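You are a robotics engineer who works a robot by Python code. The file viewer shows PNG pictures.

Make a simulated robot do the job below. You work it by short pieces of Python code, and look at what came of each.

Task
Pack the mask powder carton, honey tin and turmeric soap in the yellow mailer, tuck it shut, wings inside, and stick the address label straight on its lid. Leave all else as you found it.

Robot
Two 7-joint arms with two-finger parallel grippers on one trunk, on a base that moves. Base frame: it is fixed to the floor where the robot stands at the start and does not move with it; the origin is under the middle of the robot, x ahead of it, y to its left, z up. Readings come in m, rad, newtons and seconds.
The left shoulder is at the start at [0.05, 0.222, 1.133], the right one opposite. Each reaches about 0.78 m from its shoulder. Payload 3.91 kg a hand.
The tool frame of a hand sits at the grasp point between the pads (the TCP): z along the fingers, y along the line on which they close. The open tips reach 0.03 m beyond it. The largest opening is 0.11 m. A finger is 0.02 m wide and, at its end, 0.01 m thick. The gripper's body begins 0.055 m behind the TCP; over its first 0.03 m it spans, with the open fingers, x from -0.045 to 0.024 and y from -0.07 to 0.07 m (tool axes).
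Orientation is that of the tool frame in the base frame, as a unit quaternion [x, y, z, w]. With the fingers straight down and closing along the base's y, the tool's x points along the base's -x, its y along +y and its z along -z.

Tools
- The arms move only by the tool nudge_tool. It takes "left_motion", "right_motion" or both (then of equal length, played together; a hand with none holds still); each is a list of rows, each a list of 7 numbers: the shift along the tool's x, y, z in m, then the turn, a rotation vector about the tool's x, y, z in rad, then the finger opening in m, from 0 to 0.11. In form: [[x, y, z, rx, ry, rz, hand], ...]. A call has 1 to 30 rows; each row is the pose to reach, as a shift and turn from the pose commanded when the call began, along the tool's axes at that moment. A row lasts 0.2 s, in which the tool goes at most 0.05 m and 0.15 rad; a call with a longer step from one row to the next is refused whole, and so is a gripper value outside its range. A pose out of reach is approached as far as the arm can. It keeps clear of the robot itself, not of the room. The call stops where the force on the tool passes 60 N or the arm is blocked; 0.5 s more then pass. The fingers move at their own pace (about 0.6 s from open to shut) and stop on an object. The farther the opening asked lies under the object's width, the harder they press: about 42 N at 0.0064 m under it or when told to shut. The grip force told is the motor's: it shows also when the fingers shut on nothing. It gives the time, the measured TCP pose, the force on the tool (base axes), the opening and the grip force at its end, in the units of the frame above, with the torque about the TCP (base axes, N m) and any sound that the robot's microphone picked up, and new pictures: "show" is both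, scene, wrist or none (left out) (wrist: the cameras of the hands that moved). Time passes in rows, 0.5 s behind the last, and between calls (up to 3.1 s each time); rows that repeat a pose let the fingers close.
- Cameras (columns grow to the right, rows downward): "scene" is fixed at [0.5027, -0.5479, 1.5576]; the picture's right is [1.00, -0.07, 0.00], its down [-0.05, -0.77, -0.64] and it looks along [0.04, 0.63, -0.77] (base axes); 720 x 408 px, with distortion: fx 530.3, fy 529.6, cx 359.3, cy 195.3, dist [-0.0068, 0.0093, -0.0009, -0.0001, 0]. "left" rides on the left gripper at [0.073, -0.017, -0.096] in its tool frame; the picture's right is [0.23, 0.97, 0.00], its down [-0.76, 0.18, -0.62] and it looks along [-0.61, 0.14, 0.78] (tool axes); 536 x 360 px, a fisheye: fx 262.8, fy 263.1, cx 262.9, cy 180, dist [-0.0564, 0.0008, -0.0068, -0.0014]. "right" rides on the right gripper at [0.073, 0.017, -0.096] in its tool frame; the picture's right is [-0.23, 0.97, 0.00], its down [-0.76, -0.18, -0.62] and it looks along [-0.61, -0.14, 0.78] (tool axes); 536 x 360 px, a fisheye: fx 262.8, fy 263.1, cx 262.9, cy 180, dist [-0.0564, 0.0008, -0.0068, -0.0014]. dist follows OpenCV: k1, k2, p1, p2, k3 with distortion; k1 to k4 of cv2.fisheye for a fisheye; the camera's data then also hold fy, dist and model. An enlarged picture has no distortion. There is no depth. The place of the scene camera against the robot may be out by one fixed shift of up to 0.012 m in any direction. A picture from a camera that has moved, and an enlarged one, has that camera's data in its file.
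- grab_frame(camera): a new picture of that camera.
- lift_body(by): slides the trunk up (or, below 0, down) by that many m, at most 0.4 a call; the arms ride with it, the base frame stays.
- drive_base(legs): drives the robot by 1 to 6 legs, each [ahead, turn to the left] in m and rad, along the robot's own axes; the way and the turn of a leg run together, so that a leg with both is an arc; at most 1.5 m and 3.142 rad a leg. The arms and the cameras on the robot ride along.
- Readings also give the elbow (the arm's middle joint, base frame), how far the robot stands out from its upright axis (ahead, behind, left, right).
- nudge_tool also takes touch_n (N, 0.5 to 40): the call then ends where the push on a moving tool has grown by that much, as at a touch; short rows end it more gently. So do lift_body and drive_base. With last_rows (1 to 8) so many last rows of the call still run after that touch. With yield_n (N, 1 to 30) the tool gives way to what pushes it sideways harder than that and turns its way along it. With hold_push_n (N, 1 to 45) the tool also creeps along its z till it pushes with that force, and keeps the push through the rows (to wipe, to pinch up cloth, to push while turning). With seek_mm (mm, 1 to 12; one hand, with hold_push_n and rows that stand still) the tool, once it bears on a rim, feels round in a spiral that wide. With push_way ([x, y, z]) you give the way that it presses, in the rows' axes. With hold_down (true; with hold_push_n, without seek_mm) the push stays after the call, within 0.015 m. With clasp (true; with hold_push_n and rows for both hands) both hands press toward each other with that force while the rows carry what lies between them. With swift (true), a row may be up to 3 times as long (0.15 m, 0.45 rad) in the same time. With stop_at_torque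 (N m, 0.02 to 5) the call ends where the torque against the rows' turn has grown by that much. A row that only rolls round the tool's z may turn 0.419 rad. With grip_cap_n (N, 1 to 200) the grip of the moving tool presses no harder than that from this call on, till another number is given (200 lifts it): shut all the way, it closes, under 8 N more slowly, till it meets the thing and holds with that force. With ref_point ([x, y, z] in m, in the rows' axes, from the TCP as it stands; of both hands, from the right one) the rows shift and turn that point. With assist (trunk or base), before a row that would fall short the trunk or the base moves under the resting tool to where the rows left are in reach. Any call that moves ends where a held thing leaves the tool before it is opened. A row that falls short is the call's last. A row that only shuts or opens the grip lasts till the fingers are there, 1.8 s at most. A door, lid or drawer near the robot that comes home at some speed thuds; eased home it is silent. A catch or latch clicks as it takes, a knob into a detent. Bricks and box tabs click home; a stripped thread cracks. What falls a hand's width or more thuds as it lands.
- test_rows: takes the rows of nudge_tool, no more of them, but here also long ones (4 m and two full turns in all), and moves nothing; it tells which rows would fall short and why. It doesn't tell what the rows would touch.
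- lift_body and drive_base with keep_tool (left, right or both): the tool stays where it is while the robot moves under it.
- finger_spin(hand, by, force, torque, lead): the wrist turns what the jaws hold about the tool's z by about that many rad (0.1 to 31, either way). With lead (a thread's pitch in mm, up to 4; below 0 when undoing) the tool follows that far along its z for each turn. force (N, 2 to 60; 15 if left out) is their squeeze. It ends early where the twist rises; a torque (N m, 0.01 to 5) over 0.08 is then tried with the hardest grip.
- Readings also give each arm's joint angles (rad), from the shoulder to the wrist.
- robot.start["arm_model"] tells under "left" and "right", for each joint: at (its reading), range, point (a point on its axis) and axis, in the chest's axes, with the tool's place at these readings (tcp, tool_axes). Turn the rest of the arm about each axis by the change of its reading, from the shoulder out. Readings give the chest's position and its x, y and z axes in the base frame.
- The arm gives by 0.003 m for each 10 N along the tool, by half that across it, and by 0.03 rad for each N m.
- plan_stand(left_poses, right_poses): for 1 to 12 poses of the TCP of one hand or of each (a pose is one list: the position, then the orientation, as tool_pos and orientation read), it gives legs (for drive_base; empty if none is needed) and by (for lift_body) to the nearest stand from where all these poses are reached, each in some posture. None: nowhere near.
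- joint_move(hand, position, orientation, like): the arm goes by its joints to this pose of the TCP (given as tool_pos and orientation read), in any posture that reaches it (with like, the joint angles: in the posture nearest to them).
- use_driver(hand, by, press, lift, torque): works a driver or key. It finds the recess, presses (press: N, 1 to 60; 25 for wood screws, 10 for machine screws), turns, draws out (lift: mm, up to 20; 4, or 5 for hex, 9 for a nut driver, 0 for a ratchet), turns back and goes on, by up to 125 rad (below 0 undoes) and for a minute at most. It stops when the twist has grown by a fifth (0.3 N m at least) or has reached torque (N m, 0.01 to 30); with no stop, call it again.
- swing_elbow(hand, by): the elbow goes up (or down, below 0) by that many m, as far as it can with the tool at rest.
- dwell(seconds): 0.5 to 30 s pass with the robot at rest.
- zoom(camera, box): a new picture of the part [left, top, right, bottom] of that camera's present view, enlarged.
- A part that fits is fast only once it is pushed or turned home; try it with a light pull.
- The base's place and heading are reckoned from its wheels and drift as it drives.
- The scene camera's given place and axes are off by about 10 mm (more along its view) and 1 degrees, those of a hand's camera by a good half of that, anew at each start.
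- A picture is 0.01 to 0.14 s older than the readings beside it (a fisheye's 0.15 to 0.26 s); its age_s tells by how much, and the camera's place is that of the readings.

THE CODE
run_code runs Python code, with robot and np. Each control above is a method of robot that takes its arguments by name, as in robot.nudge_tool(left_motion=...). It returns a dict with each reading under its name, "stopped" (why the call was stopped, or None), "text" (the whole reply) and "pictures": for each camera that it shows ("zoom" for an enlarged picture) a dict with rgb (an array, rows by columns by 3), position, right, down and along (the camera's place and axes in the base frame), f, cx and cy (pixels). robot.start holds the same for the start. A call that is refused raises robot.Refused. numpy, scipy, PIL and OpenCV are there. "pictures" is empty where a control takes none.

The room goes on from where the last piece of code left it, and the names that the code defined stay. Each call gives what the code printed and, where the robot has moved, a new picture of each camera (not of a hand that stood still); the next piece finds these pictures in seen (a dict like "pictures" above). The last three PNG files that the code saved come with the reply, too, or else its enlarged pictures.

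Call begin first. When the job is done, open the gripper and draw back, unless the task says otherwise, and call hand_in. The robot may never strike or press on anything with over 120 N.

Request:
begin()

```text
The code runs in /workdir/runs/start0.
clock: 0.0
left_tool_pos: [0.47, 0.2032, 1.1194]
left_orientation: [0.0, 1.0, 0.0, 0.001]
left_ft_force: [0.8, -0.4, 0.3]
left_moment: [0.0, 0.01, -0.01]
left_gripper_width: 0.1102
left_grasp_force: 0.0
left_joint angles: [1.845, 0.684, -1.384, 1.499, -1.374, 1.941, -2.269]
left_elbow: [0.2807, 0.3933, 1.2003]
right_tool_pos: [0.3086, -0.145, 1.1065]
right_orientation: [0.0, 1.0, 0.0, 0.0]
right_ft_force: [-0.2, -0.3, 0.5]
right_moment: [0.02, -0.02, 0.02]
right_gripper_width: 0.1098
right_grasp_force: 0.1
right_joint angles: [1.669, 0.707, -1.045, 2.145, -1.159, 2.011, -1.59]
right_elbow: [0.2865, -0.4029, 1.1658]
trunk travel left (down, up): [-0.375, 0.107]
robot x, y, heading: [-0.0034, -0.0002, 0.002]
stands out: [0.518, 0.293, 0.463, 0.472]
chest position: [-0.0007, 0.001, 1.1324]
chest axes: [[1.0, 0.0, 0.0], [0.0, 1.0, 0.0], [0.0, 0.0, 1.0]]
at 0 s; pictures: scene, right, left
```

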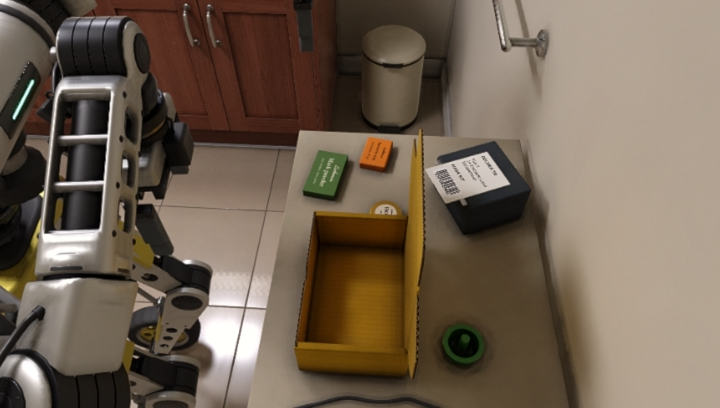

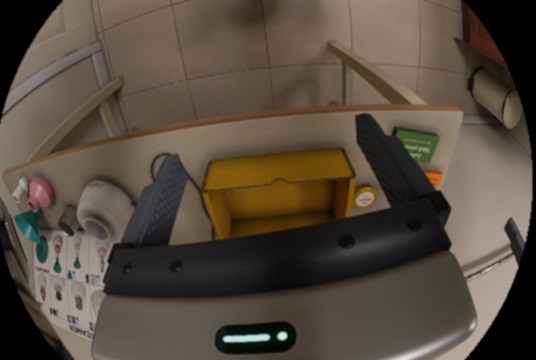

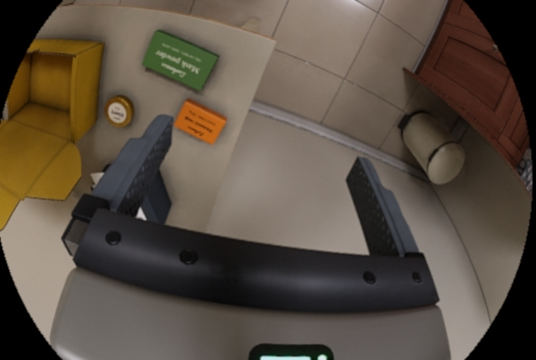

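```python
import json
print(robot.start.keys())
print(robot.start['text'])
print(robot.start['arm_model'])
for k,p in robot.start['pictures'].items():
    print(k,{a:(b if a!='rgb' else b.shape) for a,b in p.items()})
z1=robot.zoom(camera='scene',box=[270,120,560,400])
z2=robot.zoom(camera='scene',box=[410,125,550,245])
z3=robot.zoom(camera='scene',box=[285,120,425,240])
print(z1['text'])
```

```text
dict_keys(['stopped', 'text', 'clock', 'left_tool_pos', 'left_orientation', 'left_ft_force', 'left_moment', 'left_gripper_width', 'left_grasp_force', 'left_joint angles', 'left_elbow', 'right_tool_pos', 'right_orientation', 'right_ft_force', 'right_moment', 'right_gripper_width', 'right_grasp_force', 'right_joint angles', 'right_elbow', 'trunk travel left (down, up)', 'robot x, y, heading', 'stands out', 'chest position', 'chest axes', 'pictures', 'arm_model'])
clock: 0.0
left_tool_pos: [0.47, 0.2032, 1.1194]
left_orientation: [0.0, 1.0, 0.0, 0.001]
left_ft_force: [0.8, -0.4, 0.3]
left_moment: [0.0, 0.01, -0.01]
left_gripper_width: 0.1102
left_grasp_force: 0.0
left_joint angles: [1.845, 0.684, -1.384, 1.499, -1.374, 1.941, -2.269]
left_elbow: [0.2807, 0.3933, 1.2003]
right_tool_pos: [0.3086, -0.145, 1.1065]
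right_orientation: [0.0, 1.0, 0.0, 0.0]
right_ft_force: [-0.2, -0.3, 0.5]
right_moment: [0.02, -0.02, 0.02]
right_gripper_width: 0.1098
right_grasp_force: 0.1
right_joint angles: [1.669, 0.707, -1.045, 2.145, -1.159, 2.011, -1.59]
right_elbow: [0.2865, -0.4029, 1.1658]
trunk travel left (down, up): [-0.375, 0.107]
robot x, y, heading: [-0.0034, -0.0002, 0.002]
stands out: [0.518, 0.293, 0.463, 0.472]
chest position: [-0.0007, 0.001, 1.1324]
chest axes: [[1.0, 0.0, 0.0], [0.0, 1.0, 0.0], [0.0, 0.0, 1.0]]
{'left': {'at': [1.84481, 0.68434, -1.38352, 1.49924, -1.37288, 1.94011, -2.2691], 'range': [[-1.15192, 2.96706], [-0.40143, 2.56563], [-2.56563, 2.56563], [0.03491, 2.51327], [-2.86234, 2.86234], [-2.00713, 2.00713], [-3.00197, 3.00197]], 'point': [[0.05, 0.1578, 0.0], [0.05, 0.2222, 0.0], [0.1166, 0.2787, 0.0187], [0.2829, 0.3951, 0.0694], [0.3523, 0.343, 0.1064], [0.4697, 0.2031, 0.1771], [0.4697, 0.2031, 0.1221]], 'axis': [[0.0, -1.0, 0.0], [-0.2707, 0.0, 0.9627], [-0.7459, -0.6321, -0.2097], [0.3792, -0.1442, -0.914], [-0.5994, 0.7142, -0.3614], [0.7657, 0.6431, 0.001], [-0.001, -0.0003, 1.0]], 'slides': [False, False, False, False, False, False, False], 'tcp': [0.4699, 0.2032, -0.0129], 'tool_axes': [[-1.0, -0.0002, -0.001], [-0.0002, 1.0, 0.0003], [0.001, 0.0003, -1.0]]}, 'right': {'at': [1.66766, 0.70633, -1.0451, 2.14431, -1.15872, 2.00992, -1.59034], 'range': [[-1.15192, 2.96706], [-0.40143, 2.56563], [-2.56563, 2.56563], [0.03491, 2.51327], [-2.86234, 2.86234], [-2.00713, 2.00713], [-3.00197, 3.00197]], 'point': [[0.05, -0.1578, 0.0], [0.05, -0.2222, 0.0], [0.1176, -0.2802, 0.0066], [0.2855, -0.4022, 0.033], [0.3054, -0.3226, 0.0794], [0.3089, -0.1454, 0.1627], [0.3089, -0.1454, 0.1077]], 'axis': [[0.0, -1.0, 0.0], [0.0968, 0.0, -0.9953], [0.7572, -0.649, 0.0736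], [-0.4079, -0.3818, 0.8294], [0.0177, 0.9049, 0.4253], [-0.9998, 0.0195, 0.0001], [-0.0001, 0.0001, -1.0]], 'slides': [False, False, False, False, False, False, False], 'tcp': [0.3089, -0.1454, -0.0273], 'tool_axes': [[-1.0, -0.0001, 0.0001], [-0.0001, 1.0, 0.0001], [-0.0001, 0.0001, -1.0]]}}
scene {'position': array([ 0.5027, -0.5479,  1.5576]), 'right': array([ 0.9978, -0.0661,  0.    ]), 'down': array([-0.051 , -0.7701, -0.6359]), 'along': array([ 0.042 ,  0.6345, -0.7718]), 'f': 530.3, 'cx': 359.3, 'cy': 195.3, 'fy': 529.6, 'dist': array([-0.0068,  0.0093, -0.0009, -0.0001,  0.    ]), 'model': 'radial', 'age_s': 0.033, 'rgb': (408, 720, 3)}
right {'position': array([ 0.2356, -0.129 ,  1.2016]), 'right': array([ 2.260e-01,  9.742e-01, -5.000e-04]), 'down': array([ 0.7624, -0.1766,  0.6226]), 'along': array([ 0.6064, -0.141 , -0.7825]), 'f': 262.8, 'cx': 262.9, 'cy': 180.0, 'fy': 263.1, 'dist': array([-0.0564,  0.0008, -0.0068, -0.0014]), 'model': 'fisheye', 'age_s': 0.176, 'rgb': (360, 536, 3)}
left {'position': array([0.3961, 0.1873, 1.2151]), 'right': array([-2.279e-01,  9.737e-01,  6.000e-04]), 'down': array([0.7615, 0.1779, 0.6232]), 'along': array([ 0.6068,  0.1425, -0.782 ]), 'f': 262.8, 'cx': 262.9, 'cy': 180.0, 'fy': 263.1, 'dist': array([-0.0564,  0.0008, -0.0068, -0.0014]), 'model': 'fisheye', 'age_s': 0.188, 'rgb': (360, 536, 3)}
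1.46 times; it has an f, cx and cy of its own
at 0 s; pictures: 002_zoom.png, 003_zoom.png, 004_zoom.png
```

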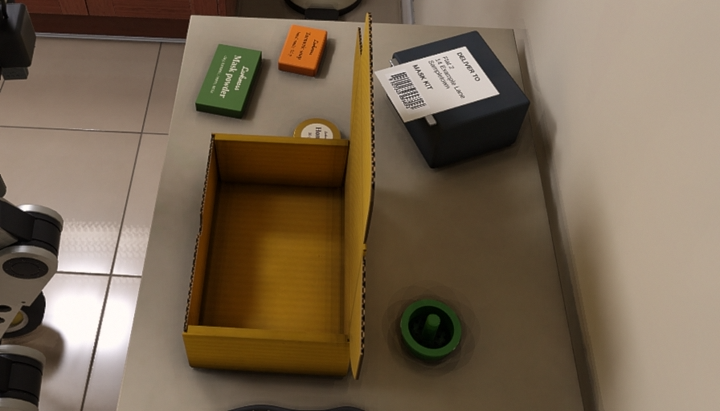

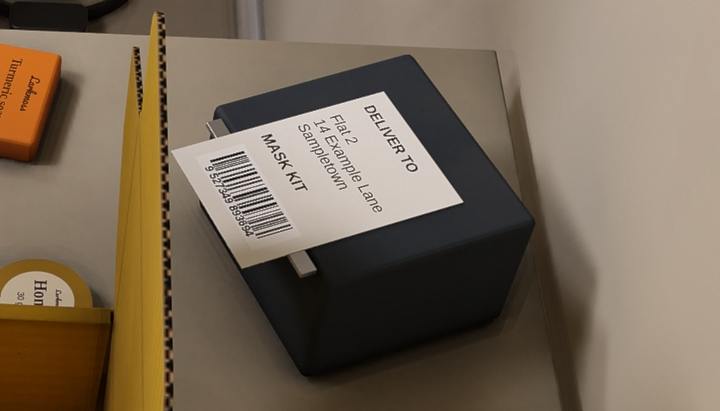

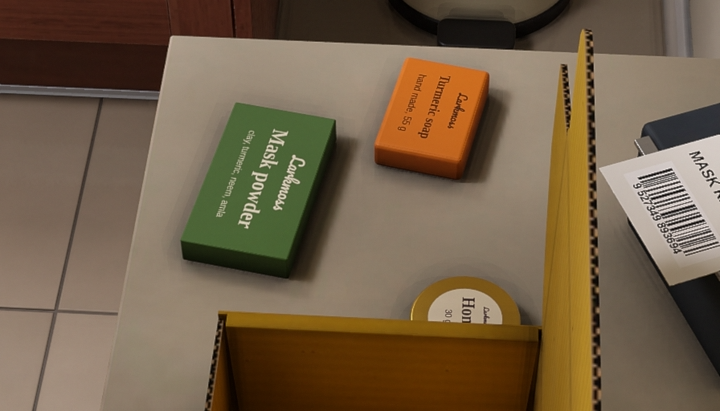

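```python
import cv2, numpy as np
from PIL import Image
from scipy.spatial.transform import Rotation as Rot, Slerp
np.set_printoptions(precision=4,suppress=True,linewidth=160)
def ray(p,u,v):
    f=p['f']; fy=p.get('fy',f)
    K=np.array([[f,0,p['cx']],[0,fy,p['cy']],[0,0,1.]])
    pt=np.array([[[u,v]]],float)
    m=p.get('model')
    if m=='fisheye':
        xd=(u-p['cx'])/f; yd=(v-p['cy'])/fy; td=np.hypot(xd,yd); k=p['dist']; t=td
        for _ in range(30):
            g=t*(1+k[0]*t**2+k[1]*t**4+k[2]*t**6+k[3]*t**8)-td
            dg=1+3*k[0]*t**2+5*k[1]*t**4+7*k[2]*t**6+9*k[3]*t**8
            t-=g/dg
        s=np.sin(t)/td if td>1e-9 else 1
        d=xd*s*p['right']+yd*s*p['down']+np.cos(t)*p['along']
    else:
        if m=='radial': x,y=cv2.undistortPoints(pt,K,np.array(p['dist']))[0,0]
        else: x,y=(u-p['cx'])/f,(v-p['cy'])/fy
        d=x*p['right']+y*p['down']+p['along']
    return np.array(p['position'],float),d/np.linalg.norm(d)
def proj(p,X):
    X=np.atleast_2d(np.array(X,float))-p['position']
    c=np.stack([X@p['right'],X@p['down'],X@p['along']],1)
    f=p['f']; fy=p.get('fy',f); m=p.get('model')
    if m=='fisheye':
        r=np.hypot(c[:,0],c[:,1]); t=np.arctan2(r,c[:,2]); k=p['dist']
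        td=t*(1+k[0]*t**2+k[1]*t**4+k[2]*t**6+k[3]*t**8)
        x=c[:,0]/r*td; y=c[:,1]/r*td
    else:
        x=c[:,0]/c[:,2]; y=c[:,1]/c[:,2]
        if m=='radial':
            k1,k2,p1,p2,k3=p['dist']; r2=x*x+y*y; s=1+k1*r2+k2*r2**2+k3*r2**3
            x,y=x*s+2*p1*x*y+p2*(r2+2*x*x), y*s+p1*(r2+2*y*y)+2*p2*x*y
    return np.stack([x*f+p['cx'],y*fy+p['cy']],1)
def onz(p,u,v,z):
    o,d=ray(p,u,v); return o+d*(z-o[2])/d[2]
def onplane(p,u,v,P,n):
    o,d=ray(p,u,v); n=np.array(n,float); return o+d*((np.array(P)-o)@n)/(d@n)
def tri(*obs):
    A=np.zeros((3,3)); b=np.zeros(3); R=[]
    for p,u,v in obs:
        o,d=ray(p,u,v); M=np.eye(3)-np.outer(d,d); A+=M; b+=M@o; R.append((o,M))
    X=np.linalg.solve(A,b)
    return X,[round(float(np.linalg.norm(M@(X-o))),4) for o,M in R]
def save(p,name,scale=1,box=None):
    im=Image.fromarray(p['rgb'] if isinstance(p,dict) else p)
    if box: im=im.crop(box)
    if scale!=1: im=im.resize((int(im.width*scale),int(im.height*scale)),Image.BICUBIC)
    im.save(name)
S0=robot.start['pictures']
Z1,Z2,Z3=[z['pictures']['zoom'] for z in (z1,z2,z3)]
zl=robot.zoom(camera='left',box=[0,10,280,240])['pictures']['zoom']
zr=robot.zoom(camera='right',box=[170,100,460,260])['pictures']['zoom']
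for p in (zl,zr,Z1): print({a:(b if a!='rgb' else b.shape) for a,b in p.items()})
```

```text
{'position': array([0.3961, 0.1873, 1.2151]), 'right': array([-0.2279,  0.9737,  0.0006]), 'down': array([0.7615, 0.1779, 0.6232]), 'along': array([ 0.6068,  0.1425, -0.782 ]), 'f': 125.0, 'cx': 267.8, 'cy': 267.8, 'age_s': 0.188, 'rgb': (536, 536, 3)}
{'position': array([ 0.2356, -0.129 ,  1.2016]), 'right': array([ 0.226 ,  0.9742, -0.0005]), 'down': array([ 0.7624, -0.1766,  0.6226]), 'along': array([ 0.6064, -0.141 , -0.7825]), 'f': 374.0, 'cx': 144.7, 'cy': 267.8, 'age_s': 0.176, 'rgb': (536, 536, 3)}
{'position': array([ 0.5027, -0.5479,  1.5576]), 'right': array([ 0.9978, -0.0661,  0.    ]), 'down': array([-0.051 , -0.7701, -0.6359]), 'along': array([ 0.042 ,  0.6345, -0.7718]), 'f': 776.7, 'cx': 278.2, 'cy': 110.3, 'age_s': 0.033, 'rgb': (411, 720, 3)}
at 0 s; pictures: 005_zoom.png, 006_zoom.png
```

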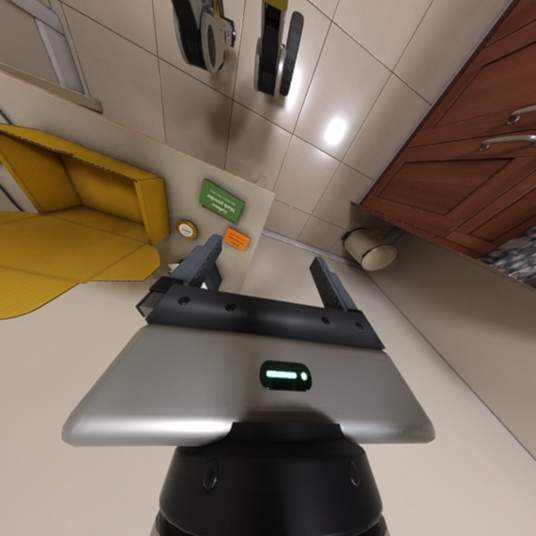

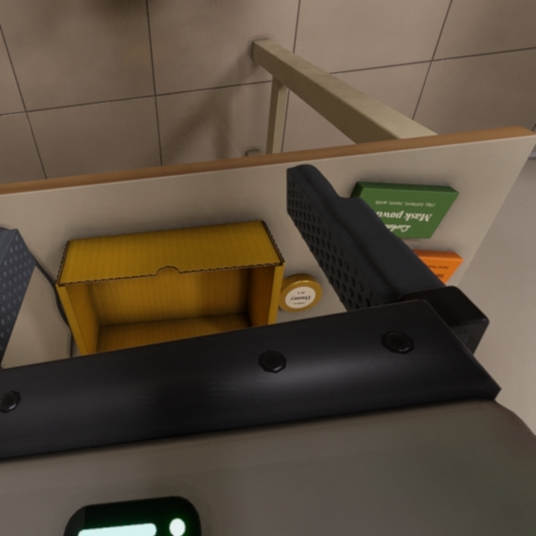

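```python
L,Rr,Sc=S0['left'],S0['right'],S0['scene']
save(L,'a.png',4,(0,0,270,230))
print('tin',tri((Z3,466,316),(L,118,111),(zr,301,295)))
print('mask A',tri((Z3,236,103),(L,219,57),(zr,460,192)))
print('mask B',tri((Z3,336,120),(L,201,91),(zr,430,238)))
print('mask C',tri((Z3,290,259),(L,143,64)))
print('mask D',tri((Z3,181,239),(L,156,32)))
print('table corner',tri((Z3,171,36),(L,276,41),(zr,535,133)))
print('box front left top',tri((Z1,212,135),(zr,283,262)))
print('box front right top',tri((Z1,183,333),(zr,56,284)))
print('box front left bot',tri((L,104,42),(zr,263,221)))
```

```text
tin (array([ 0.5842, -0.0122,  0.8601]), [0.0021, 0.0011, 0.0011])
mask A (array([0.477 , 0.1432, 0.8564]), [0.0037, 0.0024, 0.0023])
mask B (array([0.5306, 0.126 , 0.8578]), [0.0043, 0.0034, 0.0015])
mask C (array([0.5003, 0.031 , 0.8568]), [0.0018, 0.0018])
mask D (array([0.4475, 0.0468, 0.858 ]), [0.0032, 0.0032])
table corner (array([0.4403, 0.2153, 0.8364]), [0.0037, 0.0026, 0.0034])
box front left top (array([ 0.4682, -0.0545,  0.9271]), [0.0028, 0.0028])
box front right top (array([ 0.4429, -0.2676,  0.93  ]), [0.0038, 0.0038])
box front left bot (array([ 0.4709, -0.0509,  0.85  ]), [0.0024, 0.0024])
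at 0 s; pictures: a.png
```

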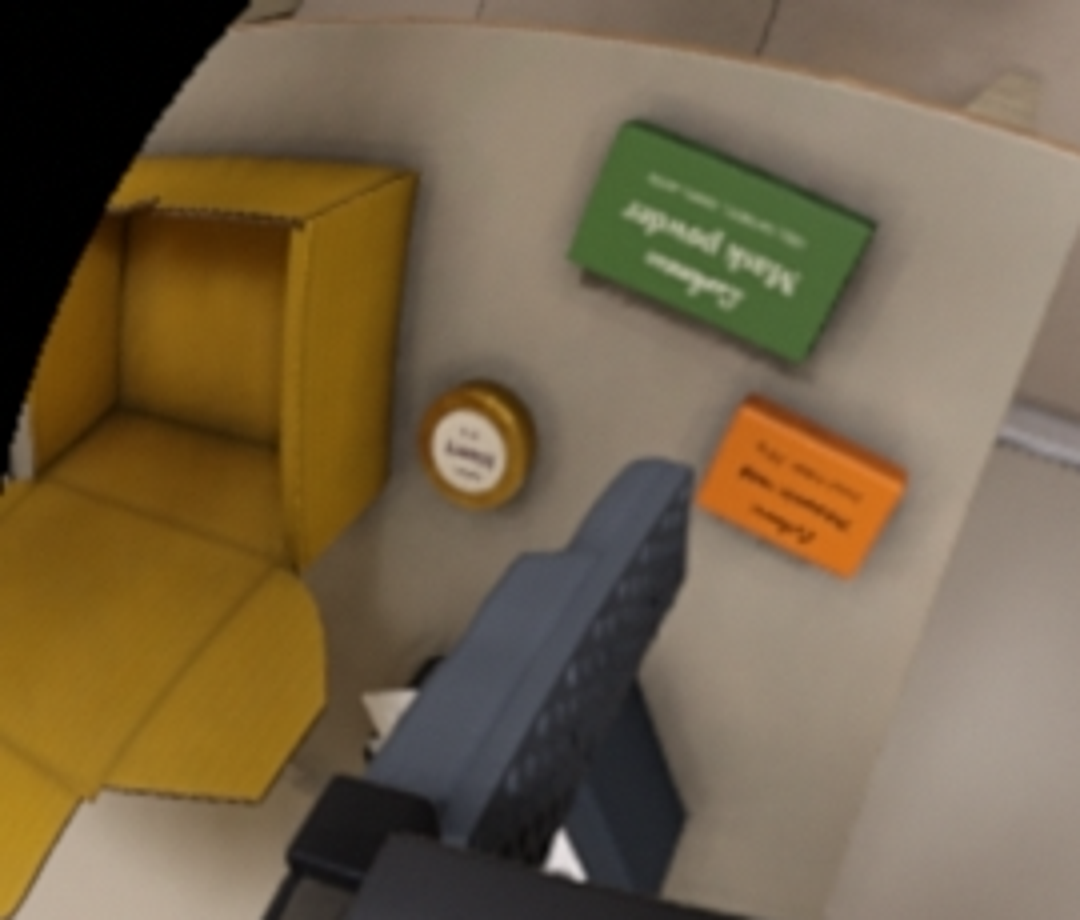

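```python
LAST=dict(robot.start)
GR={'left':0.11,'right':0.11}
def pose(h,r=None):
    r=r or LAST
    return np.array(r[h+'_tool_pos'],float),Rot.from_quat(r[h+'_orientation'])
CMD={h:pose(h) for h in ('left','right')}
def upd(r):
    for k,v in r.items():
        LAST[k]=v
def rep(r,hands=('left','right')):
    for h in hands:
        if h+'_tool_pos' in r:
            p,R=pose(h,r)
            print(f"  {h}: pos {p} z {R.as_matrix()[:,2].round(3)} y {R.as_matrix()[:,1].round(3)} F {r[h+'_ft_force']} M {r[h+'_moment']} w {r[h+'_gripper_width']} g {r[h+'_grasp_force']}")
    ex=[l for l in r['text'].split('\n') if not any(l.startswith(s) for s in ('left_','right_','clock','trunk tr','robot x','stands','chest'))]
    print('  stopped',r['stopped'],'|',' / '.join(ex))
DOWN=Rot.from_quat([0,1,0,0])
def ori(yaw=0,pitch=0,roll=0):
    # yaw about base z (deg); pitch>0 fingers tilt to ahead; roll>0 fingers tilt to left (before yaw)
    return Rot.from_euler('z',yaw,degrees=True)*Rot.from_euler('y',-pitch,degrees=True)*Rot.from_euler('x',roll,degrees=True)*DOWN
def zy(z,y):
    z=np.array(z,float); z/=np.linalg.norm(z); y=np.array(y,float); y-=z*(y@z); y/=np.linalg.norm(y)
    return Rot.from_matrix(np.stack([np.cross(y,z),y,z],1))
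def interp(a,b,n):
    rv=(a[1].inv()*b[1]).as_rotvec()
    return [(a[0]+(b[0]-a[0])*(i/n),a[1]*Rot.from_rotvec(rv*i/n)) for i in range(1,n+1)]
def nsteps(a,b,step,rstep):
    return max(1,int(np.ceil(max(np.linalg.norm(b[0]-a[0])/step,(a[1].inv()*b[1]).magnitude()/rstep)-1e-9)))
def torows(h,poses,ws):
    p0,R0=CMD[h]
    return [list(map(float,[*R0.inv().apply(p-p0),*(R0.inv()*R).as_rotvec(),w])) for (p,R),w in zip(poses,ws)]
def play(paths,ws=None,quiet=False,**kw):
    # paths: {hand:[(p,R),...]} equal length
    n=len(next(iter(paths.values()))); ws=ws or {}
    W={h:(ws[h] if isinstance(ws.get(h),(list,np.ndarray)) else [ws.get(h,GR[h])]*n) for h in paths}
    for i in range(0,n,30):
        a={h+'_motion':torows(h,paths[h][i:i+30],W[h][i:i+30]) for h in paths}
        r=robot.nudge_tool(**a,**kw); upd(r); bad=bool(r['stopped'])
        for h in paths:
            tgt=paths[h][i:i+30][-1]; GR[h]=W[h][i:i+30][-1]; m=pose(h)
            off=np.linalg.norm(m[0]-tgt[0])>0.008 or (m[1].inv()*tgt[1]).magnitude()>0.06
            if off and not bad and 'hold_push_n' not in kw and 'yield_n' not in kw: print('  OFF',h,m[0]-tgt[0],(m[1].inv()*tgt[1]).magnitude()); bad=True
            CMD[h]=m if (bad or off or 'hold_push_n' in kw or 'yield_n' in kw) else tgt
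        if bad: break
    r['bad']=bad
    if not quiet or bad: rep(r,paths.keys())
    return r
def mv(h,p=None,R=None,w=None,step=0.03,rstep=0.12,d=None,**kw):
    a=CMD[h]; p=a[0] if p is None else np.array(p,float)
    if d is not None: p=p+np.array(d,float)
    b=(p,a[1] if R is None else R)
    return play({h:interp(a,b,nsteps(a,b,step,rstep))},{h:GR[h] if w is None else w},**kw)
def mv2(l,r,wl=None,wr=None,step=0.03,rstep=0.12,**kw):
    T={'left':(np.array(l[0],float),l[1]),'right':(np.array(r[0],float),r[1])}
    n=max(nsteps(CMD[h],T[h],step,rstep) for h in T)
    return play({h:interp(CMD[h],T[h],n) for h in T},{'left':GR['left'] if wl is None else wl,'right':GR['right'] if wr is None else wr},**kw)
def grip(h,w,n=3,**kw):
    return play({h:[CMD[h]]*n},{h:w},**kw)
def sync():
    for h in CMD: CMD[h]=pose(h)
def test(h,poses):
    r=robot.test_rows(**{h+'_motion':torows(h,poses,[GR[h]]*len(poses))}); print(r['text']); return r
def grab(c):
    return robot.grab_frame(camera=c)['pictures'][c]
def zoom(c,box):
    return robot.zoom(camera=c,box=[int(b) for b in box])['pictures']['zoom']
test('right',[(np.array([0.33,-0.145,1.11]),ori(0,30))])
r=mv('right',[0.33,-0.145,1.11],ori(0,30))
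R1=grab('right'); save(R1,'a.png',2)
```

```text
every row is in reach
  right: pos [ 0.3297 -0.1459  1.1091] z [ 0.5    0.001 -0.866] y [0.001 1.    0.002] F [0.1, 0.5, 0.2] M [0.01, 0.0, 0.01] w 0.1098 g 0.0
  stopped None | right joints allow a turn about the tool's z of: [4.538, -1.396]
at 1 s; pictures: scene, right, a.png
```

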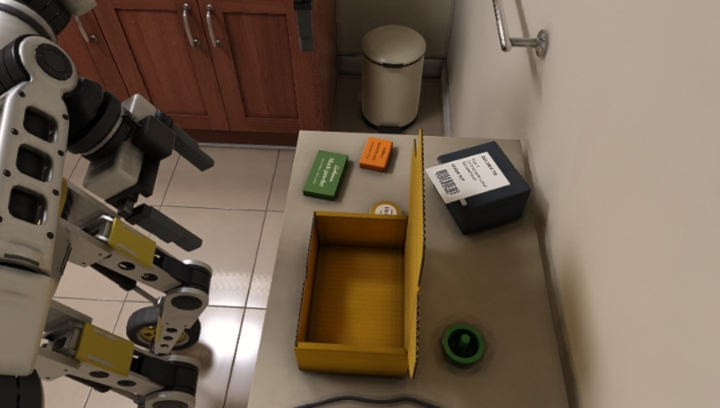

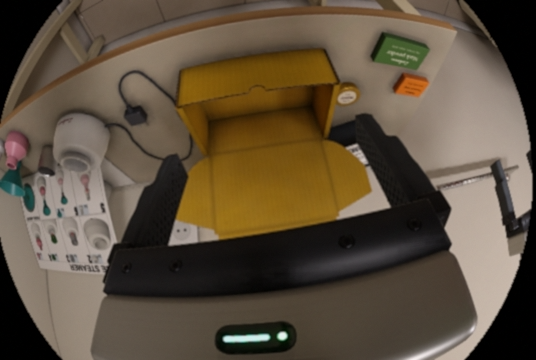

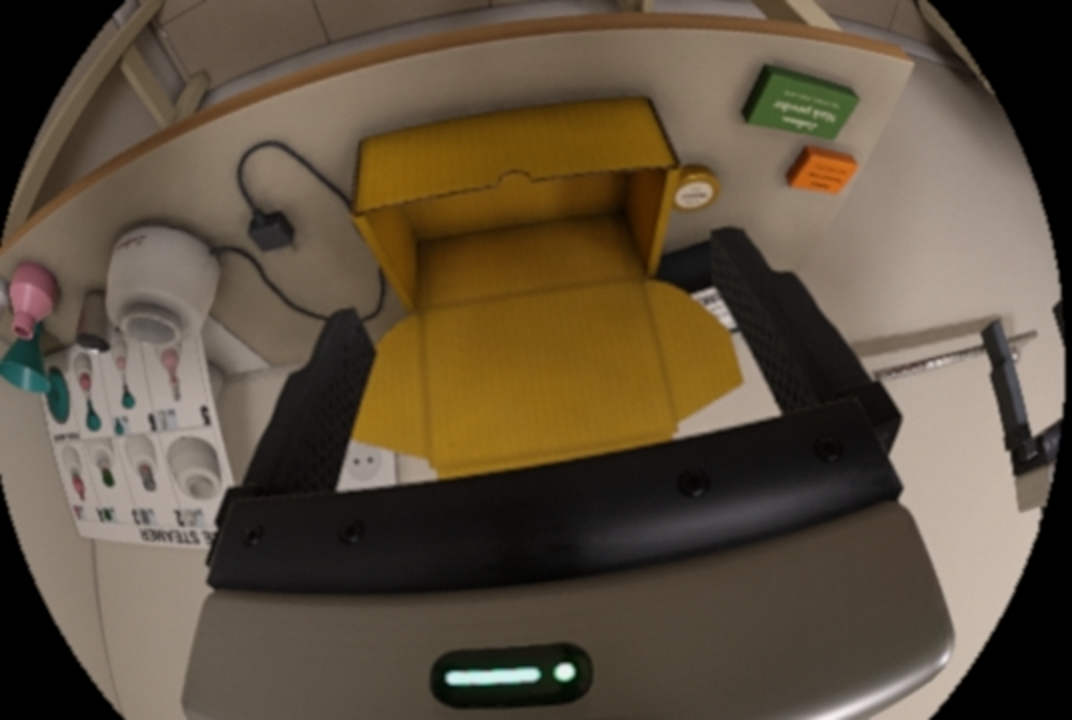

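```python
tgt=(np.array([0.42,-0.16,1.12]),ori(0,55))
test('right',[tgt])
r=mv('right',*tgt)
R2=grab('right'); save(R2,'a.png',3,(100,0,440,260))
z=zoom('scene',[380,120,460,260]); z=zoom('scene',[380,250,460,390])
```

```text
every row is in reach
  right: pos [ 0.4195 -0.1609  1.1193] z [ 0.818 -0.003 -0.575] y [ 0.003  1.    -0.001] F [0.4, -0.4, 0.7] M [-0.02, 0.01, 0.0] w 0.1098 g 0.2
  stopped None | right joints allow a turn about the tool's z of: [4.887, -1.396]
at 3 s; pictures: scene, right, a.png
```

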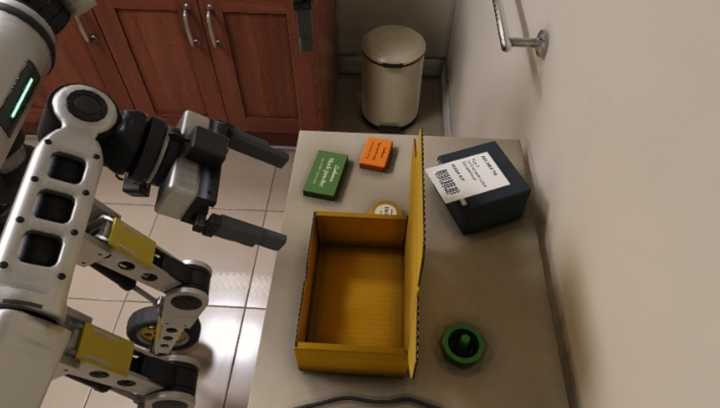

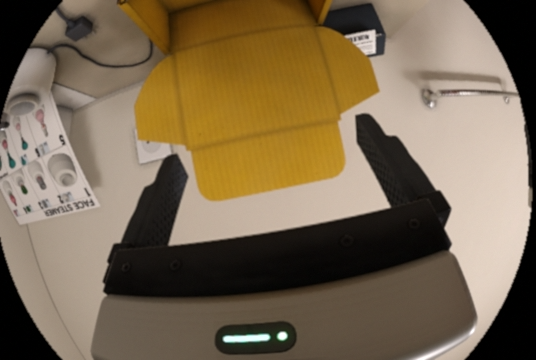

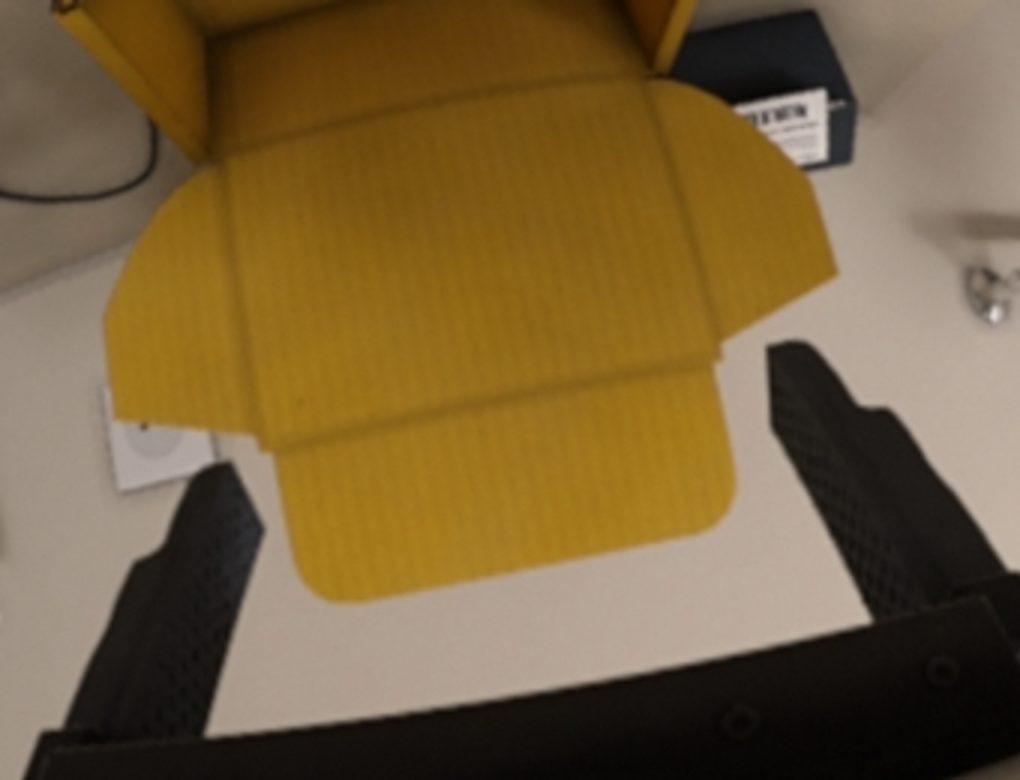

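```python
za=zoom('scene',[360,120,480,260]); zb=zoom('scene',[360,250,480,390]); zc=zoom('scene',[285,200,420,385])
def c3(u,v): return (100+(u+.5)/3-.5,(v+.5)/3-.5)
def c2(u,v): return ((u+.5)/2-.5,(v+.5)/2-.5)
for n,a,b in [('hinge+',(648,78),(646,280)),('hinge-',(220,163),(420,314)),('top+',(722,358),(677,430)),('top-',(260,450),(431,467)),('wing+',(838,272),(743,383))]:
    print(n,tri((R2,*c3(*a)),(R1,*c2(*b))))
```

```text
hinge+ (array([ 0.6638, -0.0711,  0.9145]), [0.0002, 0.0002])
hinge- (array([ 0.5849, -0.2694,  0.9475]), [0.0001, 0.0001])
top+ (array([ 0.6242, -0.0792,  1.0725]), [0.0012, 0.0012])
top- (array([ 0.5826, -0.2663,  1.078 ]), [0.0003, 0.0003])
wing+ (array([ 0.6473, -0.0093,  1.0381]), [0.0001, 0.0001])
at 3 s; pictures: 017_zoom.png, 018_zoom.png, 019_zoom.png
```

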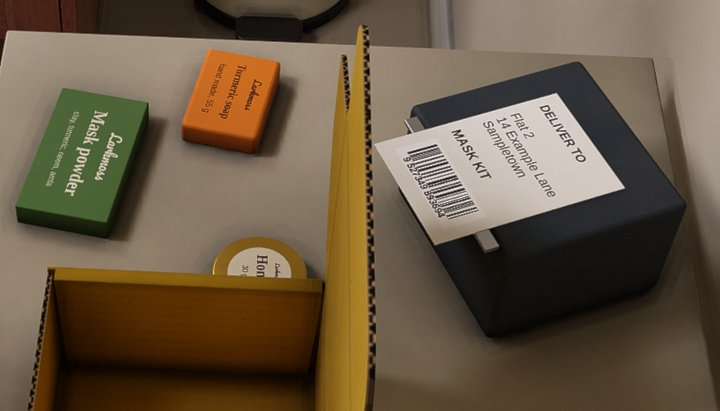

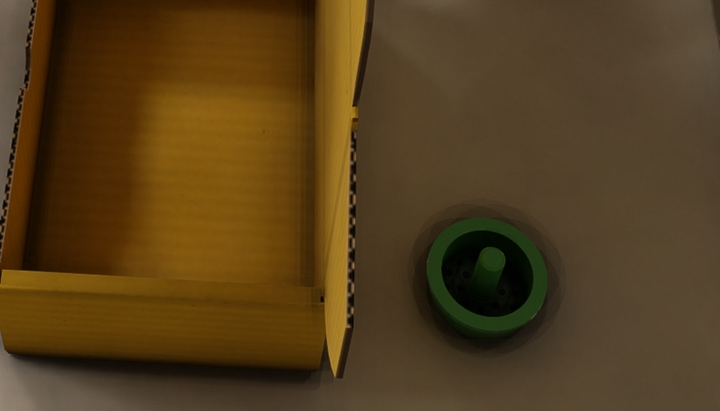

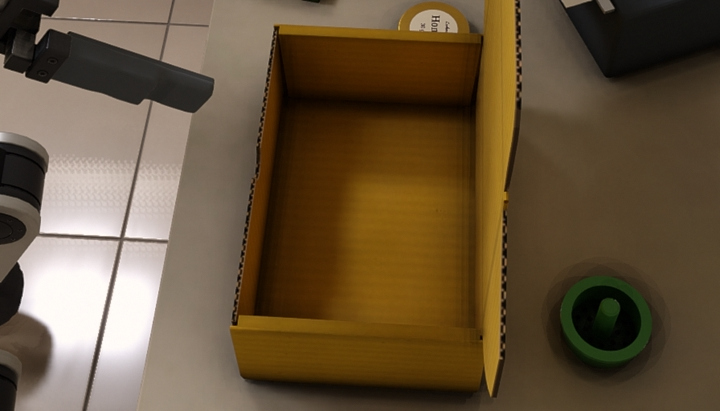

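```python
V={}
def snap(name,h):
    p=grab(h); p['tcp']=pose(h); p['hand']=h; V[name]=p; return p
for n,p,h,ps in (('L0',L,'left',pose('left',robot.start)),('R0',Rr,'right',pose('right',robot.start))):
    p['tcp']=ps; p['hand']=h; V[n]=p
r=mv('right',[0.40,-0.30,1.12],ori(0,15),quiet=True); snap('R3','right')
r=mv('left',[0.50,0.08,1.02],ori(0,15)); snap('L1','left')
save(V['L1'],'a.png',2); save(V['R3'],'b.png',2)
```

```text
left: pos [0.5    0.0799 1.0203] z [ 0.254  0.002 -0.967] y [-0.004  1.     0.001] F [-0.7, -0.2, -0.2] M [-0.02, 0.0, 0.02] w 0.1102 g 0.1
  stopped None | left joints allow a turn about the tool's z of: [0.873, -4.887]
at 6 s; pictures: scene, right, left, a.png, b.png
```

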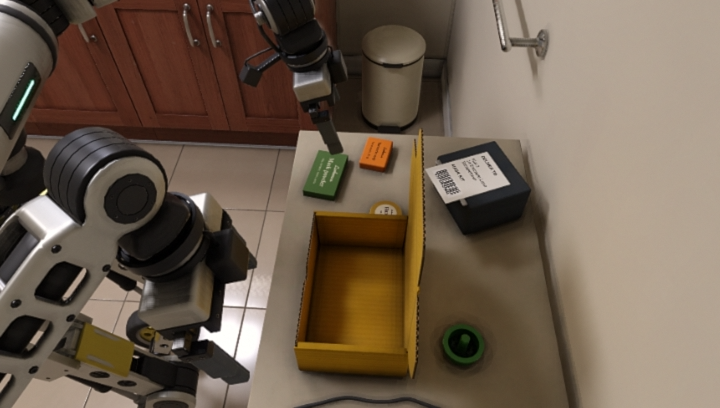

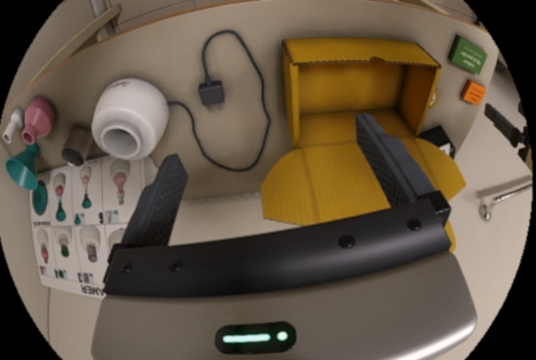

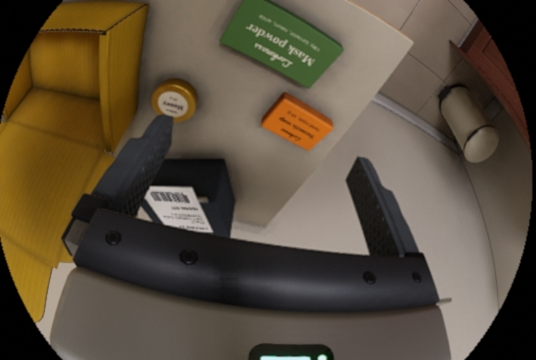

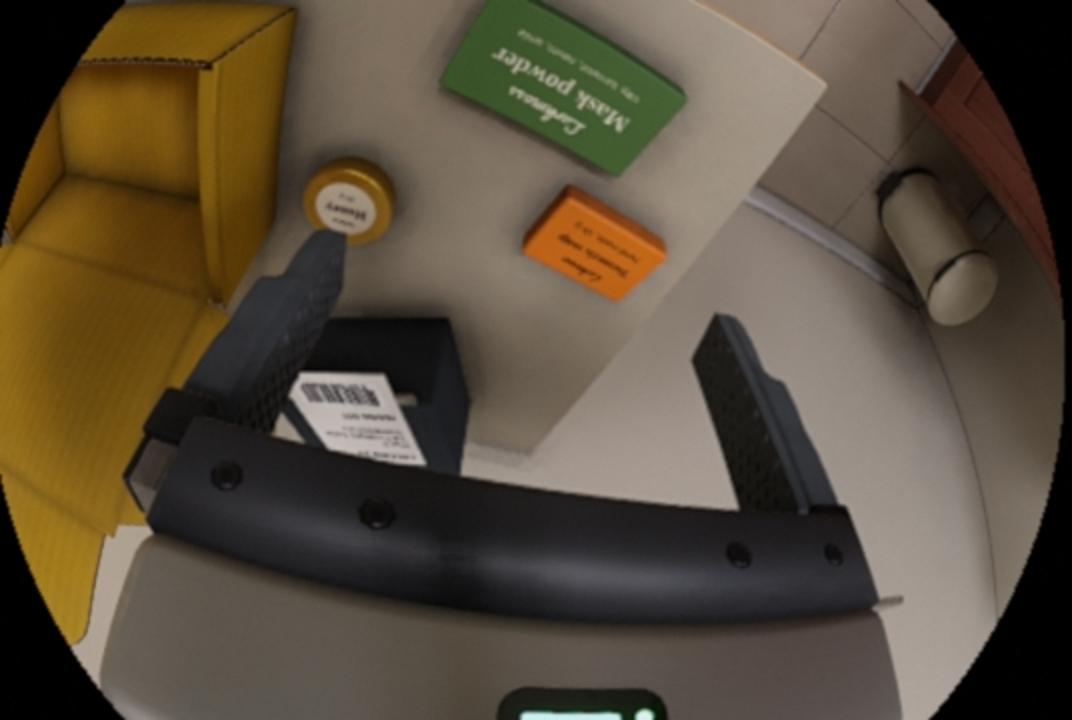

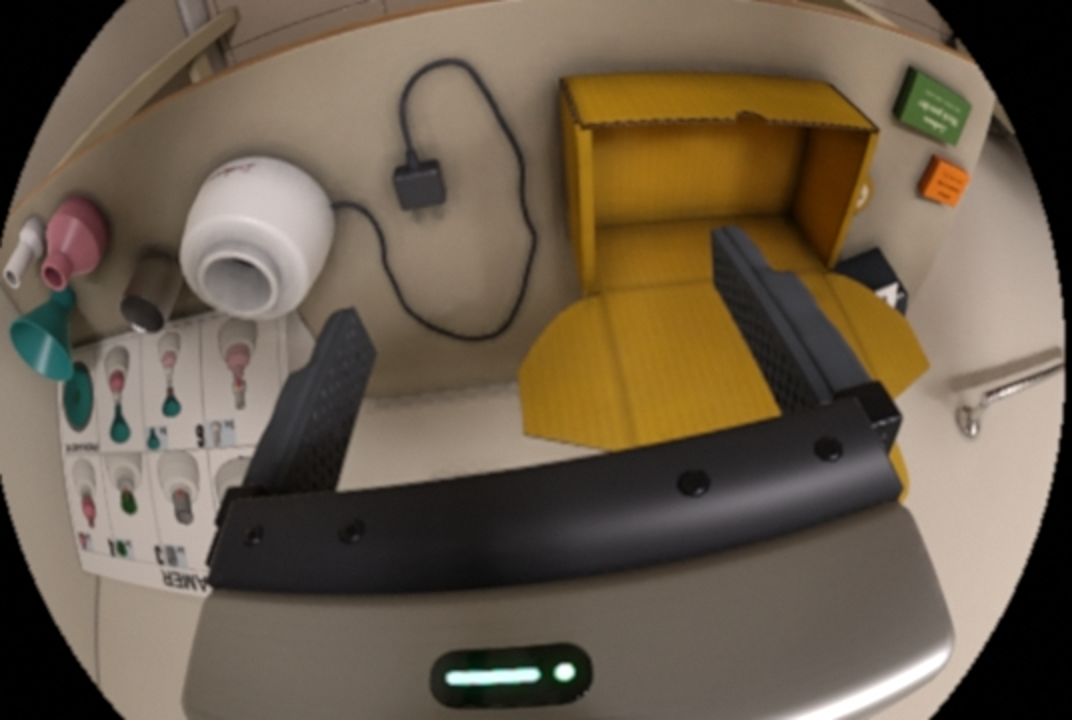

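```python
r=mv('left',[0.47,0.10,1.0],ori(-35,0),quiet=True); snap('L2','left')
r=mv('left',[0.48,0.07,1.0],ori(73,0)); snap('L3','left')
print(LAST['left_joint angles'],LAST['left_elbow'])
save(V['L2'],'a.png',3,(60,0,420,240)); save(V['L3'],'b.png',3,(60,0,420,240))
```

```text
left: pos [0.4805 0.0701 1.0008] z [-0.006 -0.002 -1.   ] y [-0.956  0.292  0.005] F [-0.5, -0.1, -0.4] M [0.0, 0.0, 0.03] w 0.1102 g 0.1
  stopped None | left joints allow a turn about the tool's z of: [2.094, -3.84]
[1.787, 0.382, -1.682, 1.473, -1.365, 1.564, -0.789] [0.3276, 0.3142, 1.19]
at 11 s; pictures: scene, left, a.png, b.png
```

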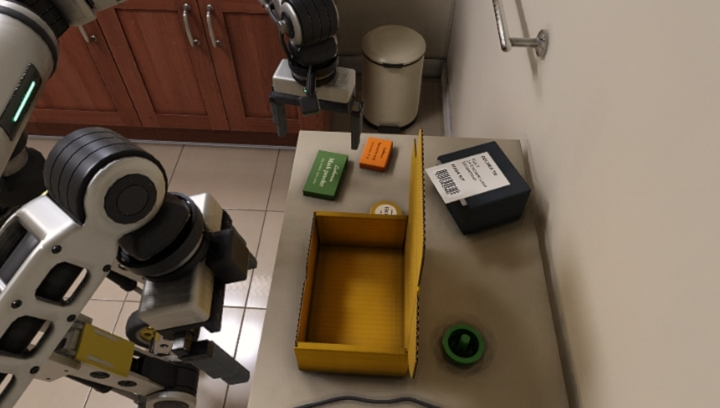

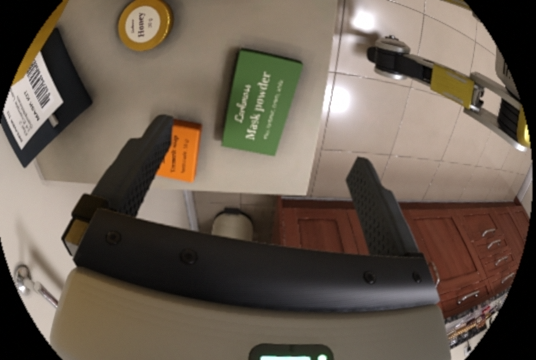

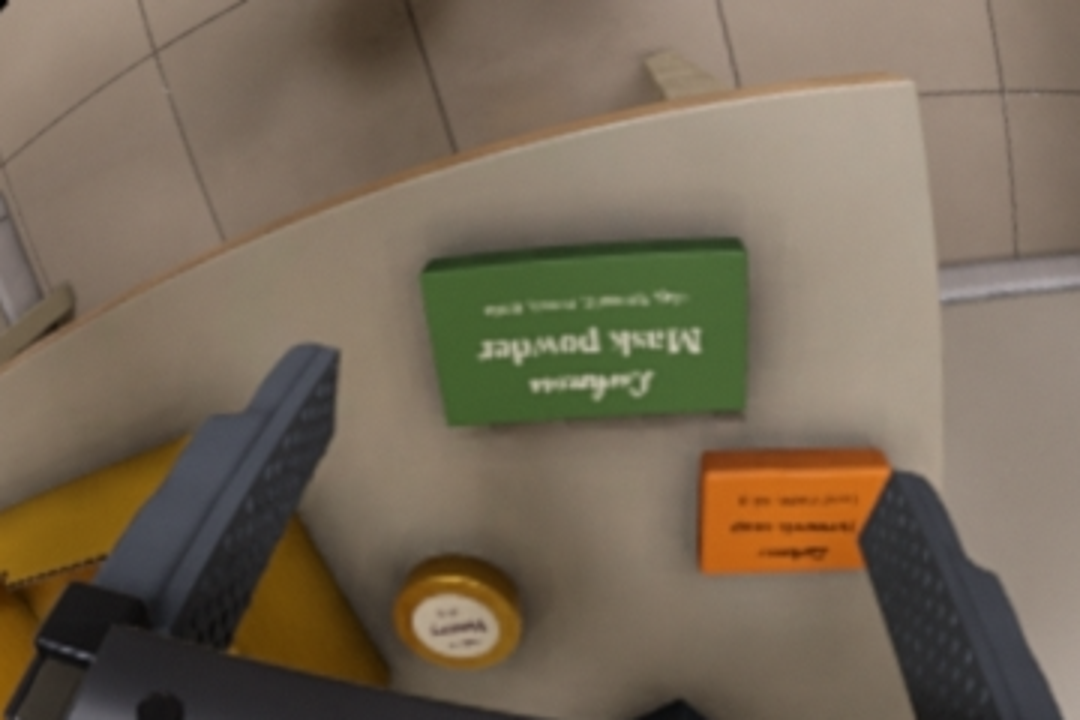

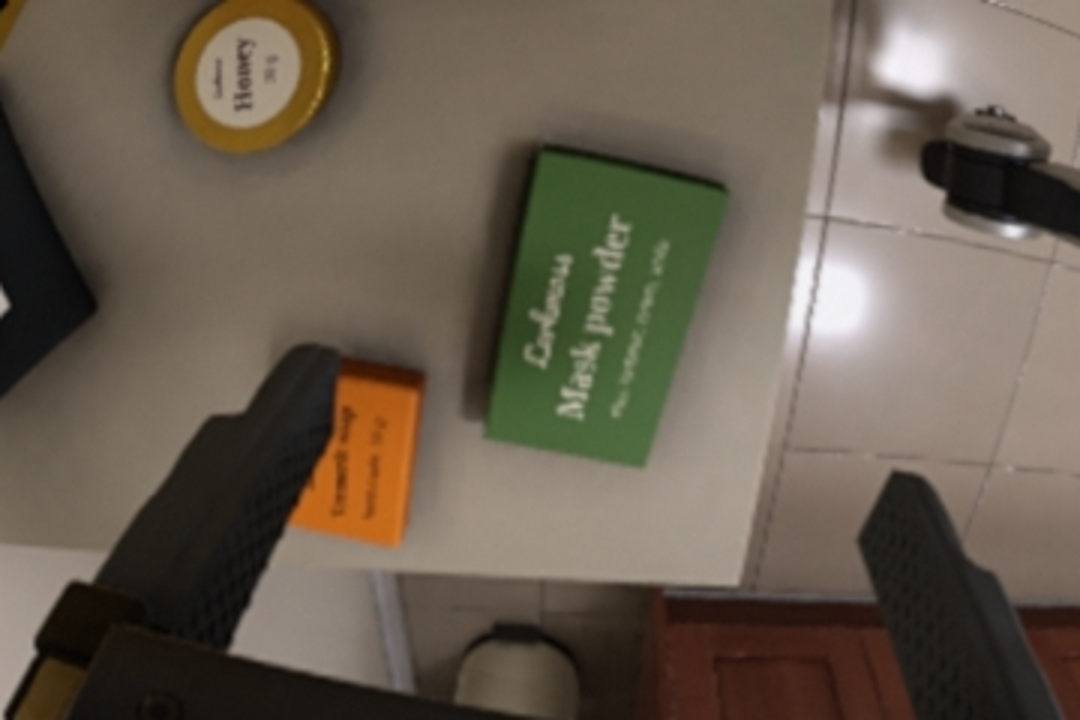

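```python
from scipy.optimize import least_squares
V['R1']=R1;V['R2']=R2;R1['hand']=R2['hand']='right'
for n,p in (('Z1',Z1),('Z2',Z2),('Z3',Z3),('za',za),('zb',zb),('zc',zc),('Sc',Sc)): p['hand']='scene'; V[n]=p
zr['hand']='right'; V['zr']=zr
OBS=[]
def ob(view,pts,s=1,o=(0,0),w=1):
    for k,(u,v) in pts.items(): OBS.append((view,k,o[0]+(u+.5)/s-.5,o[1]+(v+.5)/s-.5,w))
ob('L2',dict(mA=(748,252),mB=(746,410),mC=(448,426),mD=(421,272),tin=(456,625),tc=(916,82),sD=(702,467),sC=(702,574)),3,(60,0))
ob('L3',dict(mA=(645,467),mB=(486,436),mC=(540,151),mD=(728,192),tin=(248,73),tc=(739,585),sA=(397,546),sD=(420,386)),3,(60,0))
ob('L1',dict(mA=(686,100),mB=(618,175),mC=(441,82),tin=(346,208),tc=(826,85),sA=(665,257),sB=(619,300),sC=(525,251),sD=(566,197),bFL=(212,66),lA=(386,374)),2)
ob('L0',dict(mA=(872,228),mB=(802,364),mC=(569,258),mD=(626,126),tin=(468,450),sA=(903,486),sB=(851,578),sC=(698,505),sD=(745,411),bFL=(308,224),wLt=(262,801),lidL=(93,800)),4)
ob('R1',dict(mA=(859,100),mB=(836,139),mC=(745,119),tin=(695,195),tc=(914,62),bFL=(678,165),bFR=(353,213),wLt=(743,383),lidL=(677,430),lidR=(431,467),hL=(646,280),hR=(420,314)),2)
ob('R2',dict(wLt=(838,272),lidL=(722,358),lidR=(260,450),hL=(648,78),hR=(220,163),wRt=(115,417),wRl=(104,320),wLl=(810,182)),3,(100,0))
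ob('R3',dict(bFL=(879,131),bFR=(579,126),wLt=(929,366),wRt=(524,434),wRl=(519,376),hR=(601,294)),2)
ob('zr',dict(bFL=(283,262),bFR=(56,284),tin=(301,295),mA=(460,192),mB=(430,238),tc=(535,133)))
ob('Z3',dict(mA=(236,103),mB=(336,120),mC=(290,259),mD=(181,239),tc=(171,36),sA=(408,58),sB=(490,71),sC=(462,165),sD=(375,148),bFL=(220,312),wLt=(565,65),lA=(599,166)),w=0.5)
ob('zc',dict(bFR=(231,324),lidR=(505,196),wRt=(502,360),wRl=(494,396)),w=0.5)
CAL={h:np.zeros(6) for h in ('left','right','scene')}
def cal(p,C=None,h=None):
    c=(C or CAL)[h or p['hand']]; M=np.stack([p['right'],p['down'],p['along']],1)
    U,_,Vt=np.linalg.svd(M); M=U@Vt
    M2=M@Rot.from_rotvec(c[3:]).as_matrix(); q=dict(p)
    q['position']=p['position']+M@c[:3]; q['right'],q['down'],q['along']=M2.T; return q
PT={}
def ba(verbose=True):
    names=sorted({o[1] for o in OBS if sum(x[1]==o[1] for x in OBS)>1})
    X0=[tri(*[(cal(V[o[0]]),o[2],o[3]) for o in OBS if o[1]==n])[0] for n in names]
    O=[o for o in OBS if o[1] in names]; views=sorted({o[0] for o in O})
    idx={v:[i for i,o in enumerate(O) if o[0]==v] for v in views}
    pi=np.array([names.index(o[1]) for o in O]); uv=np.array([o[2:4] for o in O]); w=np.array([o[4] for o in O])
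    sig=np.array([.004]*3+[.008]*3+[.004]*3+[.008]*3+[.009]*3+[.014]*3)
    def res(x):
        C=dict(left=x[:6],right=x[6:12],scene=x[12:18]); X=x[18:].reshape(-1,3); e=np.zeros((len(O),2))
        for v in views: e[idx[v]]=proj(cal(V[v],C),X[pi[idx[v]]])-uv[idx[v]]
        return np.r_[(e*w[:,None]).ravel()/0.7,x[:18]/sig]
    s=least_squares(res,np.r_[CAL['left'],CAL['right'],CAL['scene'],np.ravel(X0)],loss='soft_l1',x_scale=0.01)
    x=s.x; CAL.update(left=x[:6],right=x[6:12],scene=x[12:18])
    e=res(x)[:-18].reshape(-1,2)*0.7
    for n,X in zip(names,x[18:].reshape(-1,3)): PT[n]=X
    if verbose:
        print(CAL,'rms',np.sqrt((e**2).mean()))
        for o,ee in zip(O,e):
            if np.linalg.norm(ee)>1.5: print('  big',o[:2],ee)
        for n in names: print(n,PT[n])
ba()
```

```text
{'left': array([-0.0003,  0.0043, -0.0157, -0.0058, -0.0066, -0.007 ]), 'right': array([-0.0112,  0.0108, -0.015 ,  0.012 ,  0.0159,  0.0169]), 'scene': array([-0.0012, -0.003 , -0.0237,  0.0108,  0.003 , -0.0076])} rms 1.0067102803078936
  big ('L2', 'tc') [-2.2378 -0.6458]
  big ('L2', 'sD') [0.2833 1.5274]
  big ('L1', 'sD') [ 1.3529 -1.439 ]
  big ('L0', 'sD') [-0.9446 -1.7846]
  big ('L0', 'wLt') [ 0.7651 -1.8285]
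  big ('R1', 'mA') [-0.9713 -1.6205]
  big ('R1', 'mB') [-2.9364 -0.8326]
  big ('R1', 'tin') [-1.3775 -1.3248]
  big ('R1', 'tc') [-1.9023 -0.6467]
  big ('R1', 'wLt') [-0.6038 -3.2334]
  big ('R1', 'lidR') [-0.4473 -1.7821]
  big ('R1', 'hL') [-0.0401 -3.2633]
  big ('R1', 'hR') [-1.2981 -3.1857]
  big ('R2', 'wLt') [-0.1815  2.1918]
  big ('R2', 'lidL') [0.1826 2.8793]
  big ('R2', 'lidR') [1.4774 0.9861]
  big ('R3', 'bFL') [-0.5334  2.919 ]
  big ('R3', 'bFR') [1.3386 2.3959]
  big ('R3', 'wLt') [0.2421 1.9609]
  big ('zr', 'tin') [0.4194 3.245 ]
  big ('zr', 'tc') [3.7443 0.8679]
bFL [ 0.4679 -0.055   0.9433]
bFR [ 0.4412 -0.2708  0.9426]
hL [ 0.6616 -0.0683  0.9136]
hR [ 0.5785 -0.2759  0.9458]
lA [0.6491 0.0241 0.9429]
lidL [ 0.6108 -0.0836  1.0831]
lidR [ 0.5846 -0.2767  1.0809]
mA [0.4743 0.1395 0.8807]
mB [0.5276 0.1228 0.8807]
mC [0.4984 0.0273 0.8792]
mD [0.4445 0.044  0.8786]
sA [0.5695 0.1668 0.8825]
sB [0.6133 0.1536 0.8822]
sC [0.5925 0.0878 0.88  ]
sD [0.5474 0.102  0.8796]
tc [0.4378 0.2119 0.8634]
tin [ 0.5824 -0.0158  0.8831]
wLt [ 0.6179 -0.0171  1.0509]
wRl [ 0.5775 -0.3435  1.0022]
wRt [ 0.5774 -0.3439  1.0479]
at 11 s; pictures: none, as the robot has not moved
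```

```python
from PIL import ImageDraw
def mark(p,X,name,s=4,box=None,lines=None,col=(255,0,0)):
    im=Image.fromarray(p['rgb']); box=box or (0,0,im.width,im.height)
    im=im.crop(box); im=im.resize((int(im.width*s),int(im.height*s)),Image.BICUBIC); d=ImageDraw.Draw(im)
    T=lambda uv:((uv[0]-box[0]+.5)*s-.5,(uv[1]-box[1]+.5)*s-.5)
    if X is not None and len(X):
        for uv in proj(p,X):
            u,v=T(uv); d.ellipse([u-2,v-2,u+2,v+2],outline=col)
    for a,b in (lines or []):
        pts=[T(uv) for uv in proj(p,np.linspace(a,b,12))]; d.line(pts,fill=(0,255,255))
    im.save(name)
def tips(ps,w=0.11):
    p,R=ps; return np.array([p+R.apply([x,y,z]) for x in(-.01,.01) for y in (-w/2,w/2) for z in (0.03,0)])
p=V['L3']; mark(p,tips(p['tcp']),'a.png',4,(120,90,400,230))
p=V['R3']; mark(p,tips(p['tcp']),'b.png',4,(130,90,410,230))
zs=zoom('scene',[265,60,375,160]); zs['hand']='scene'; V['zs']=zs
mark(zs,tips(pose('left')),'c.png',1.5)
```

```text
at 11 s; pictures: a.png, b.png, c.png
```

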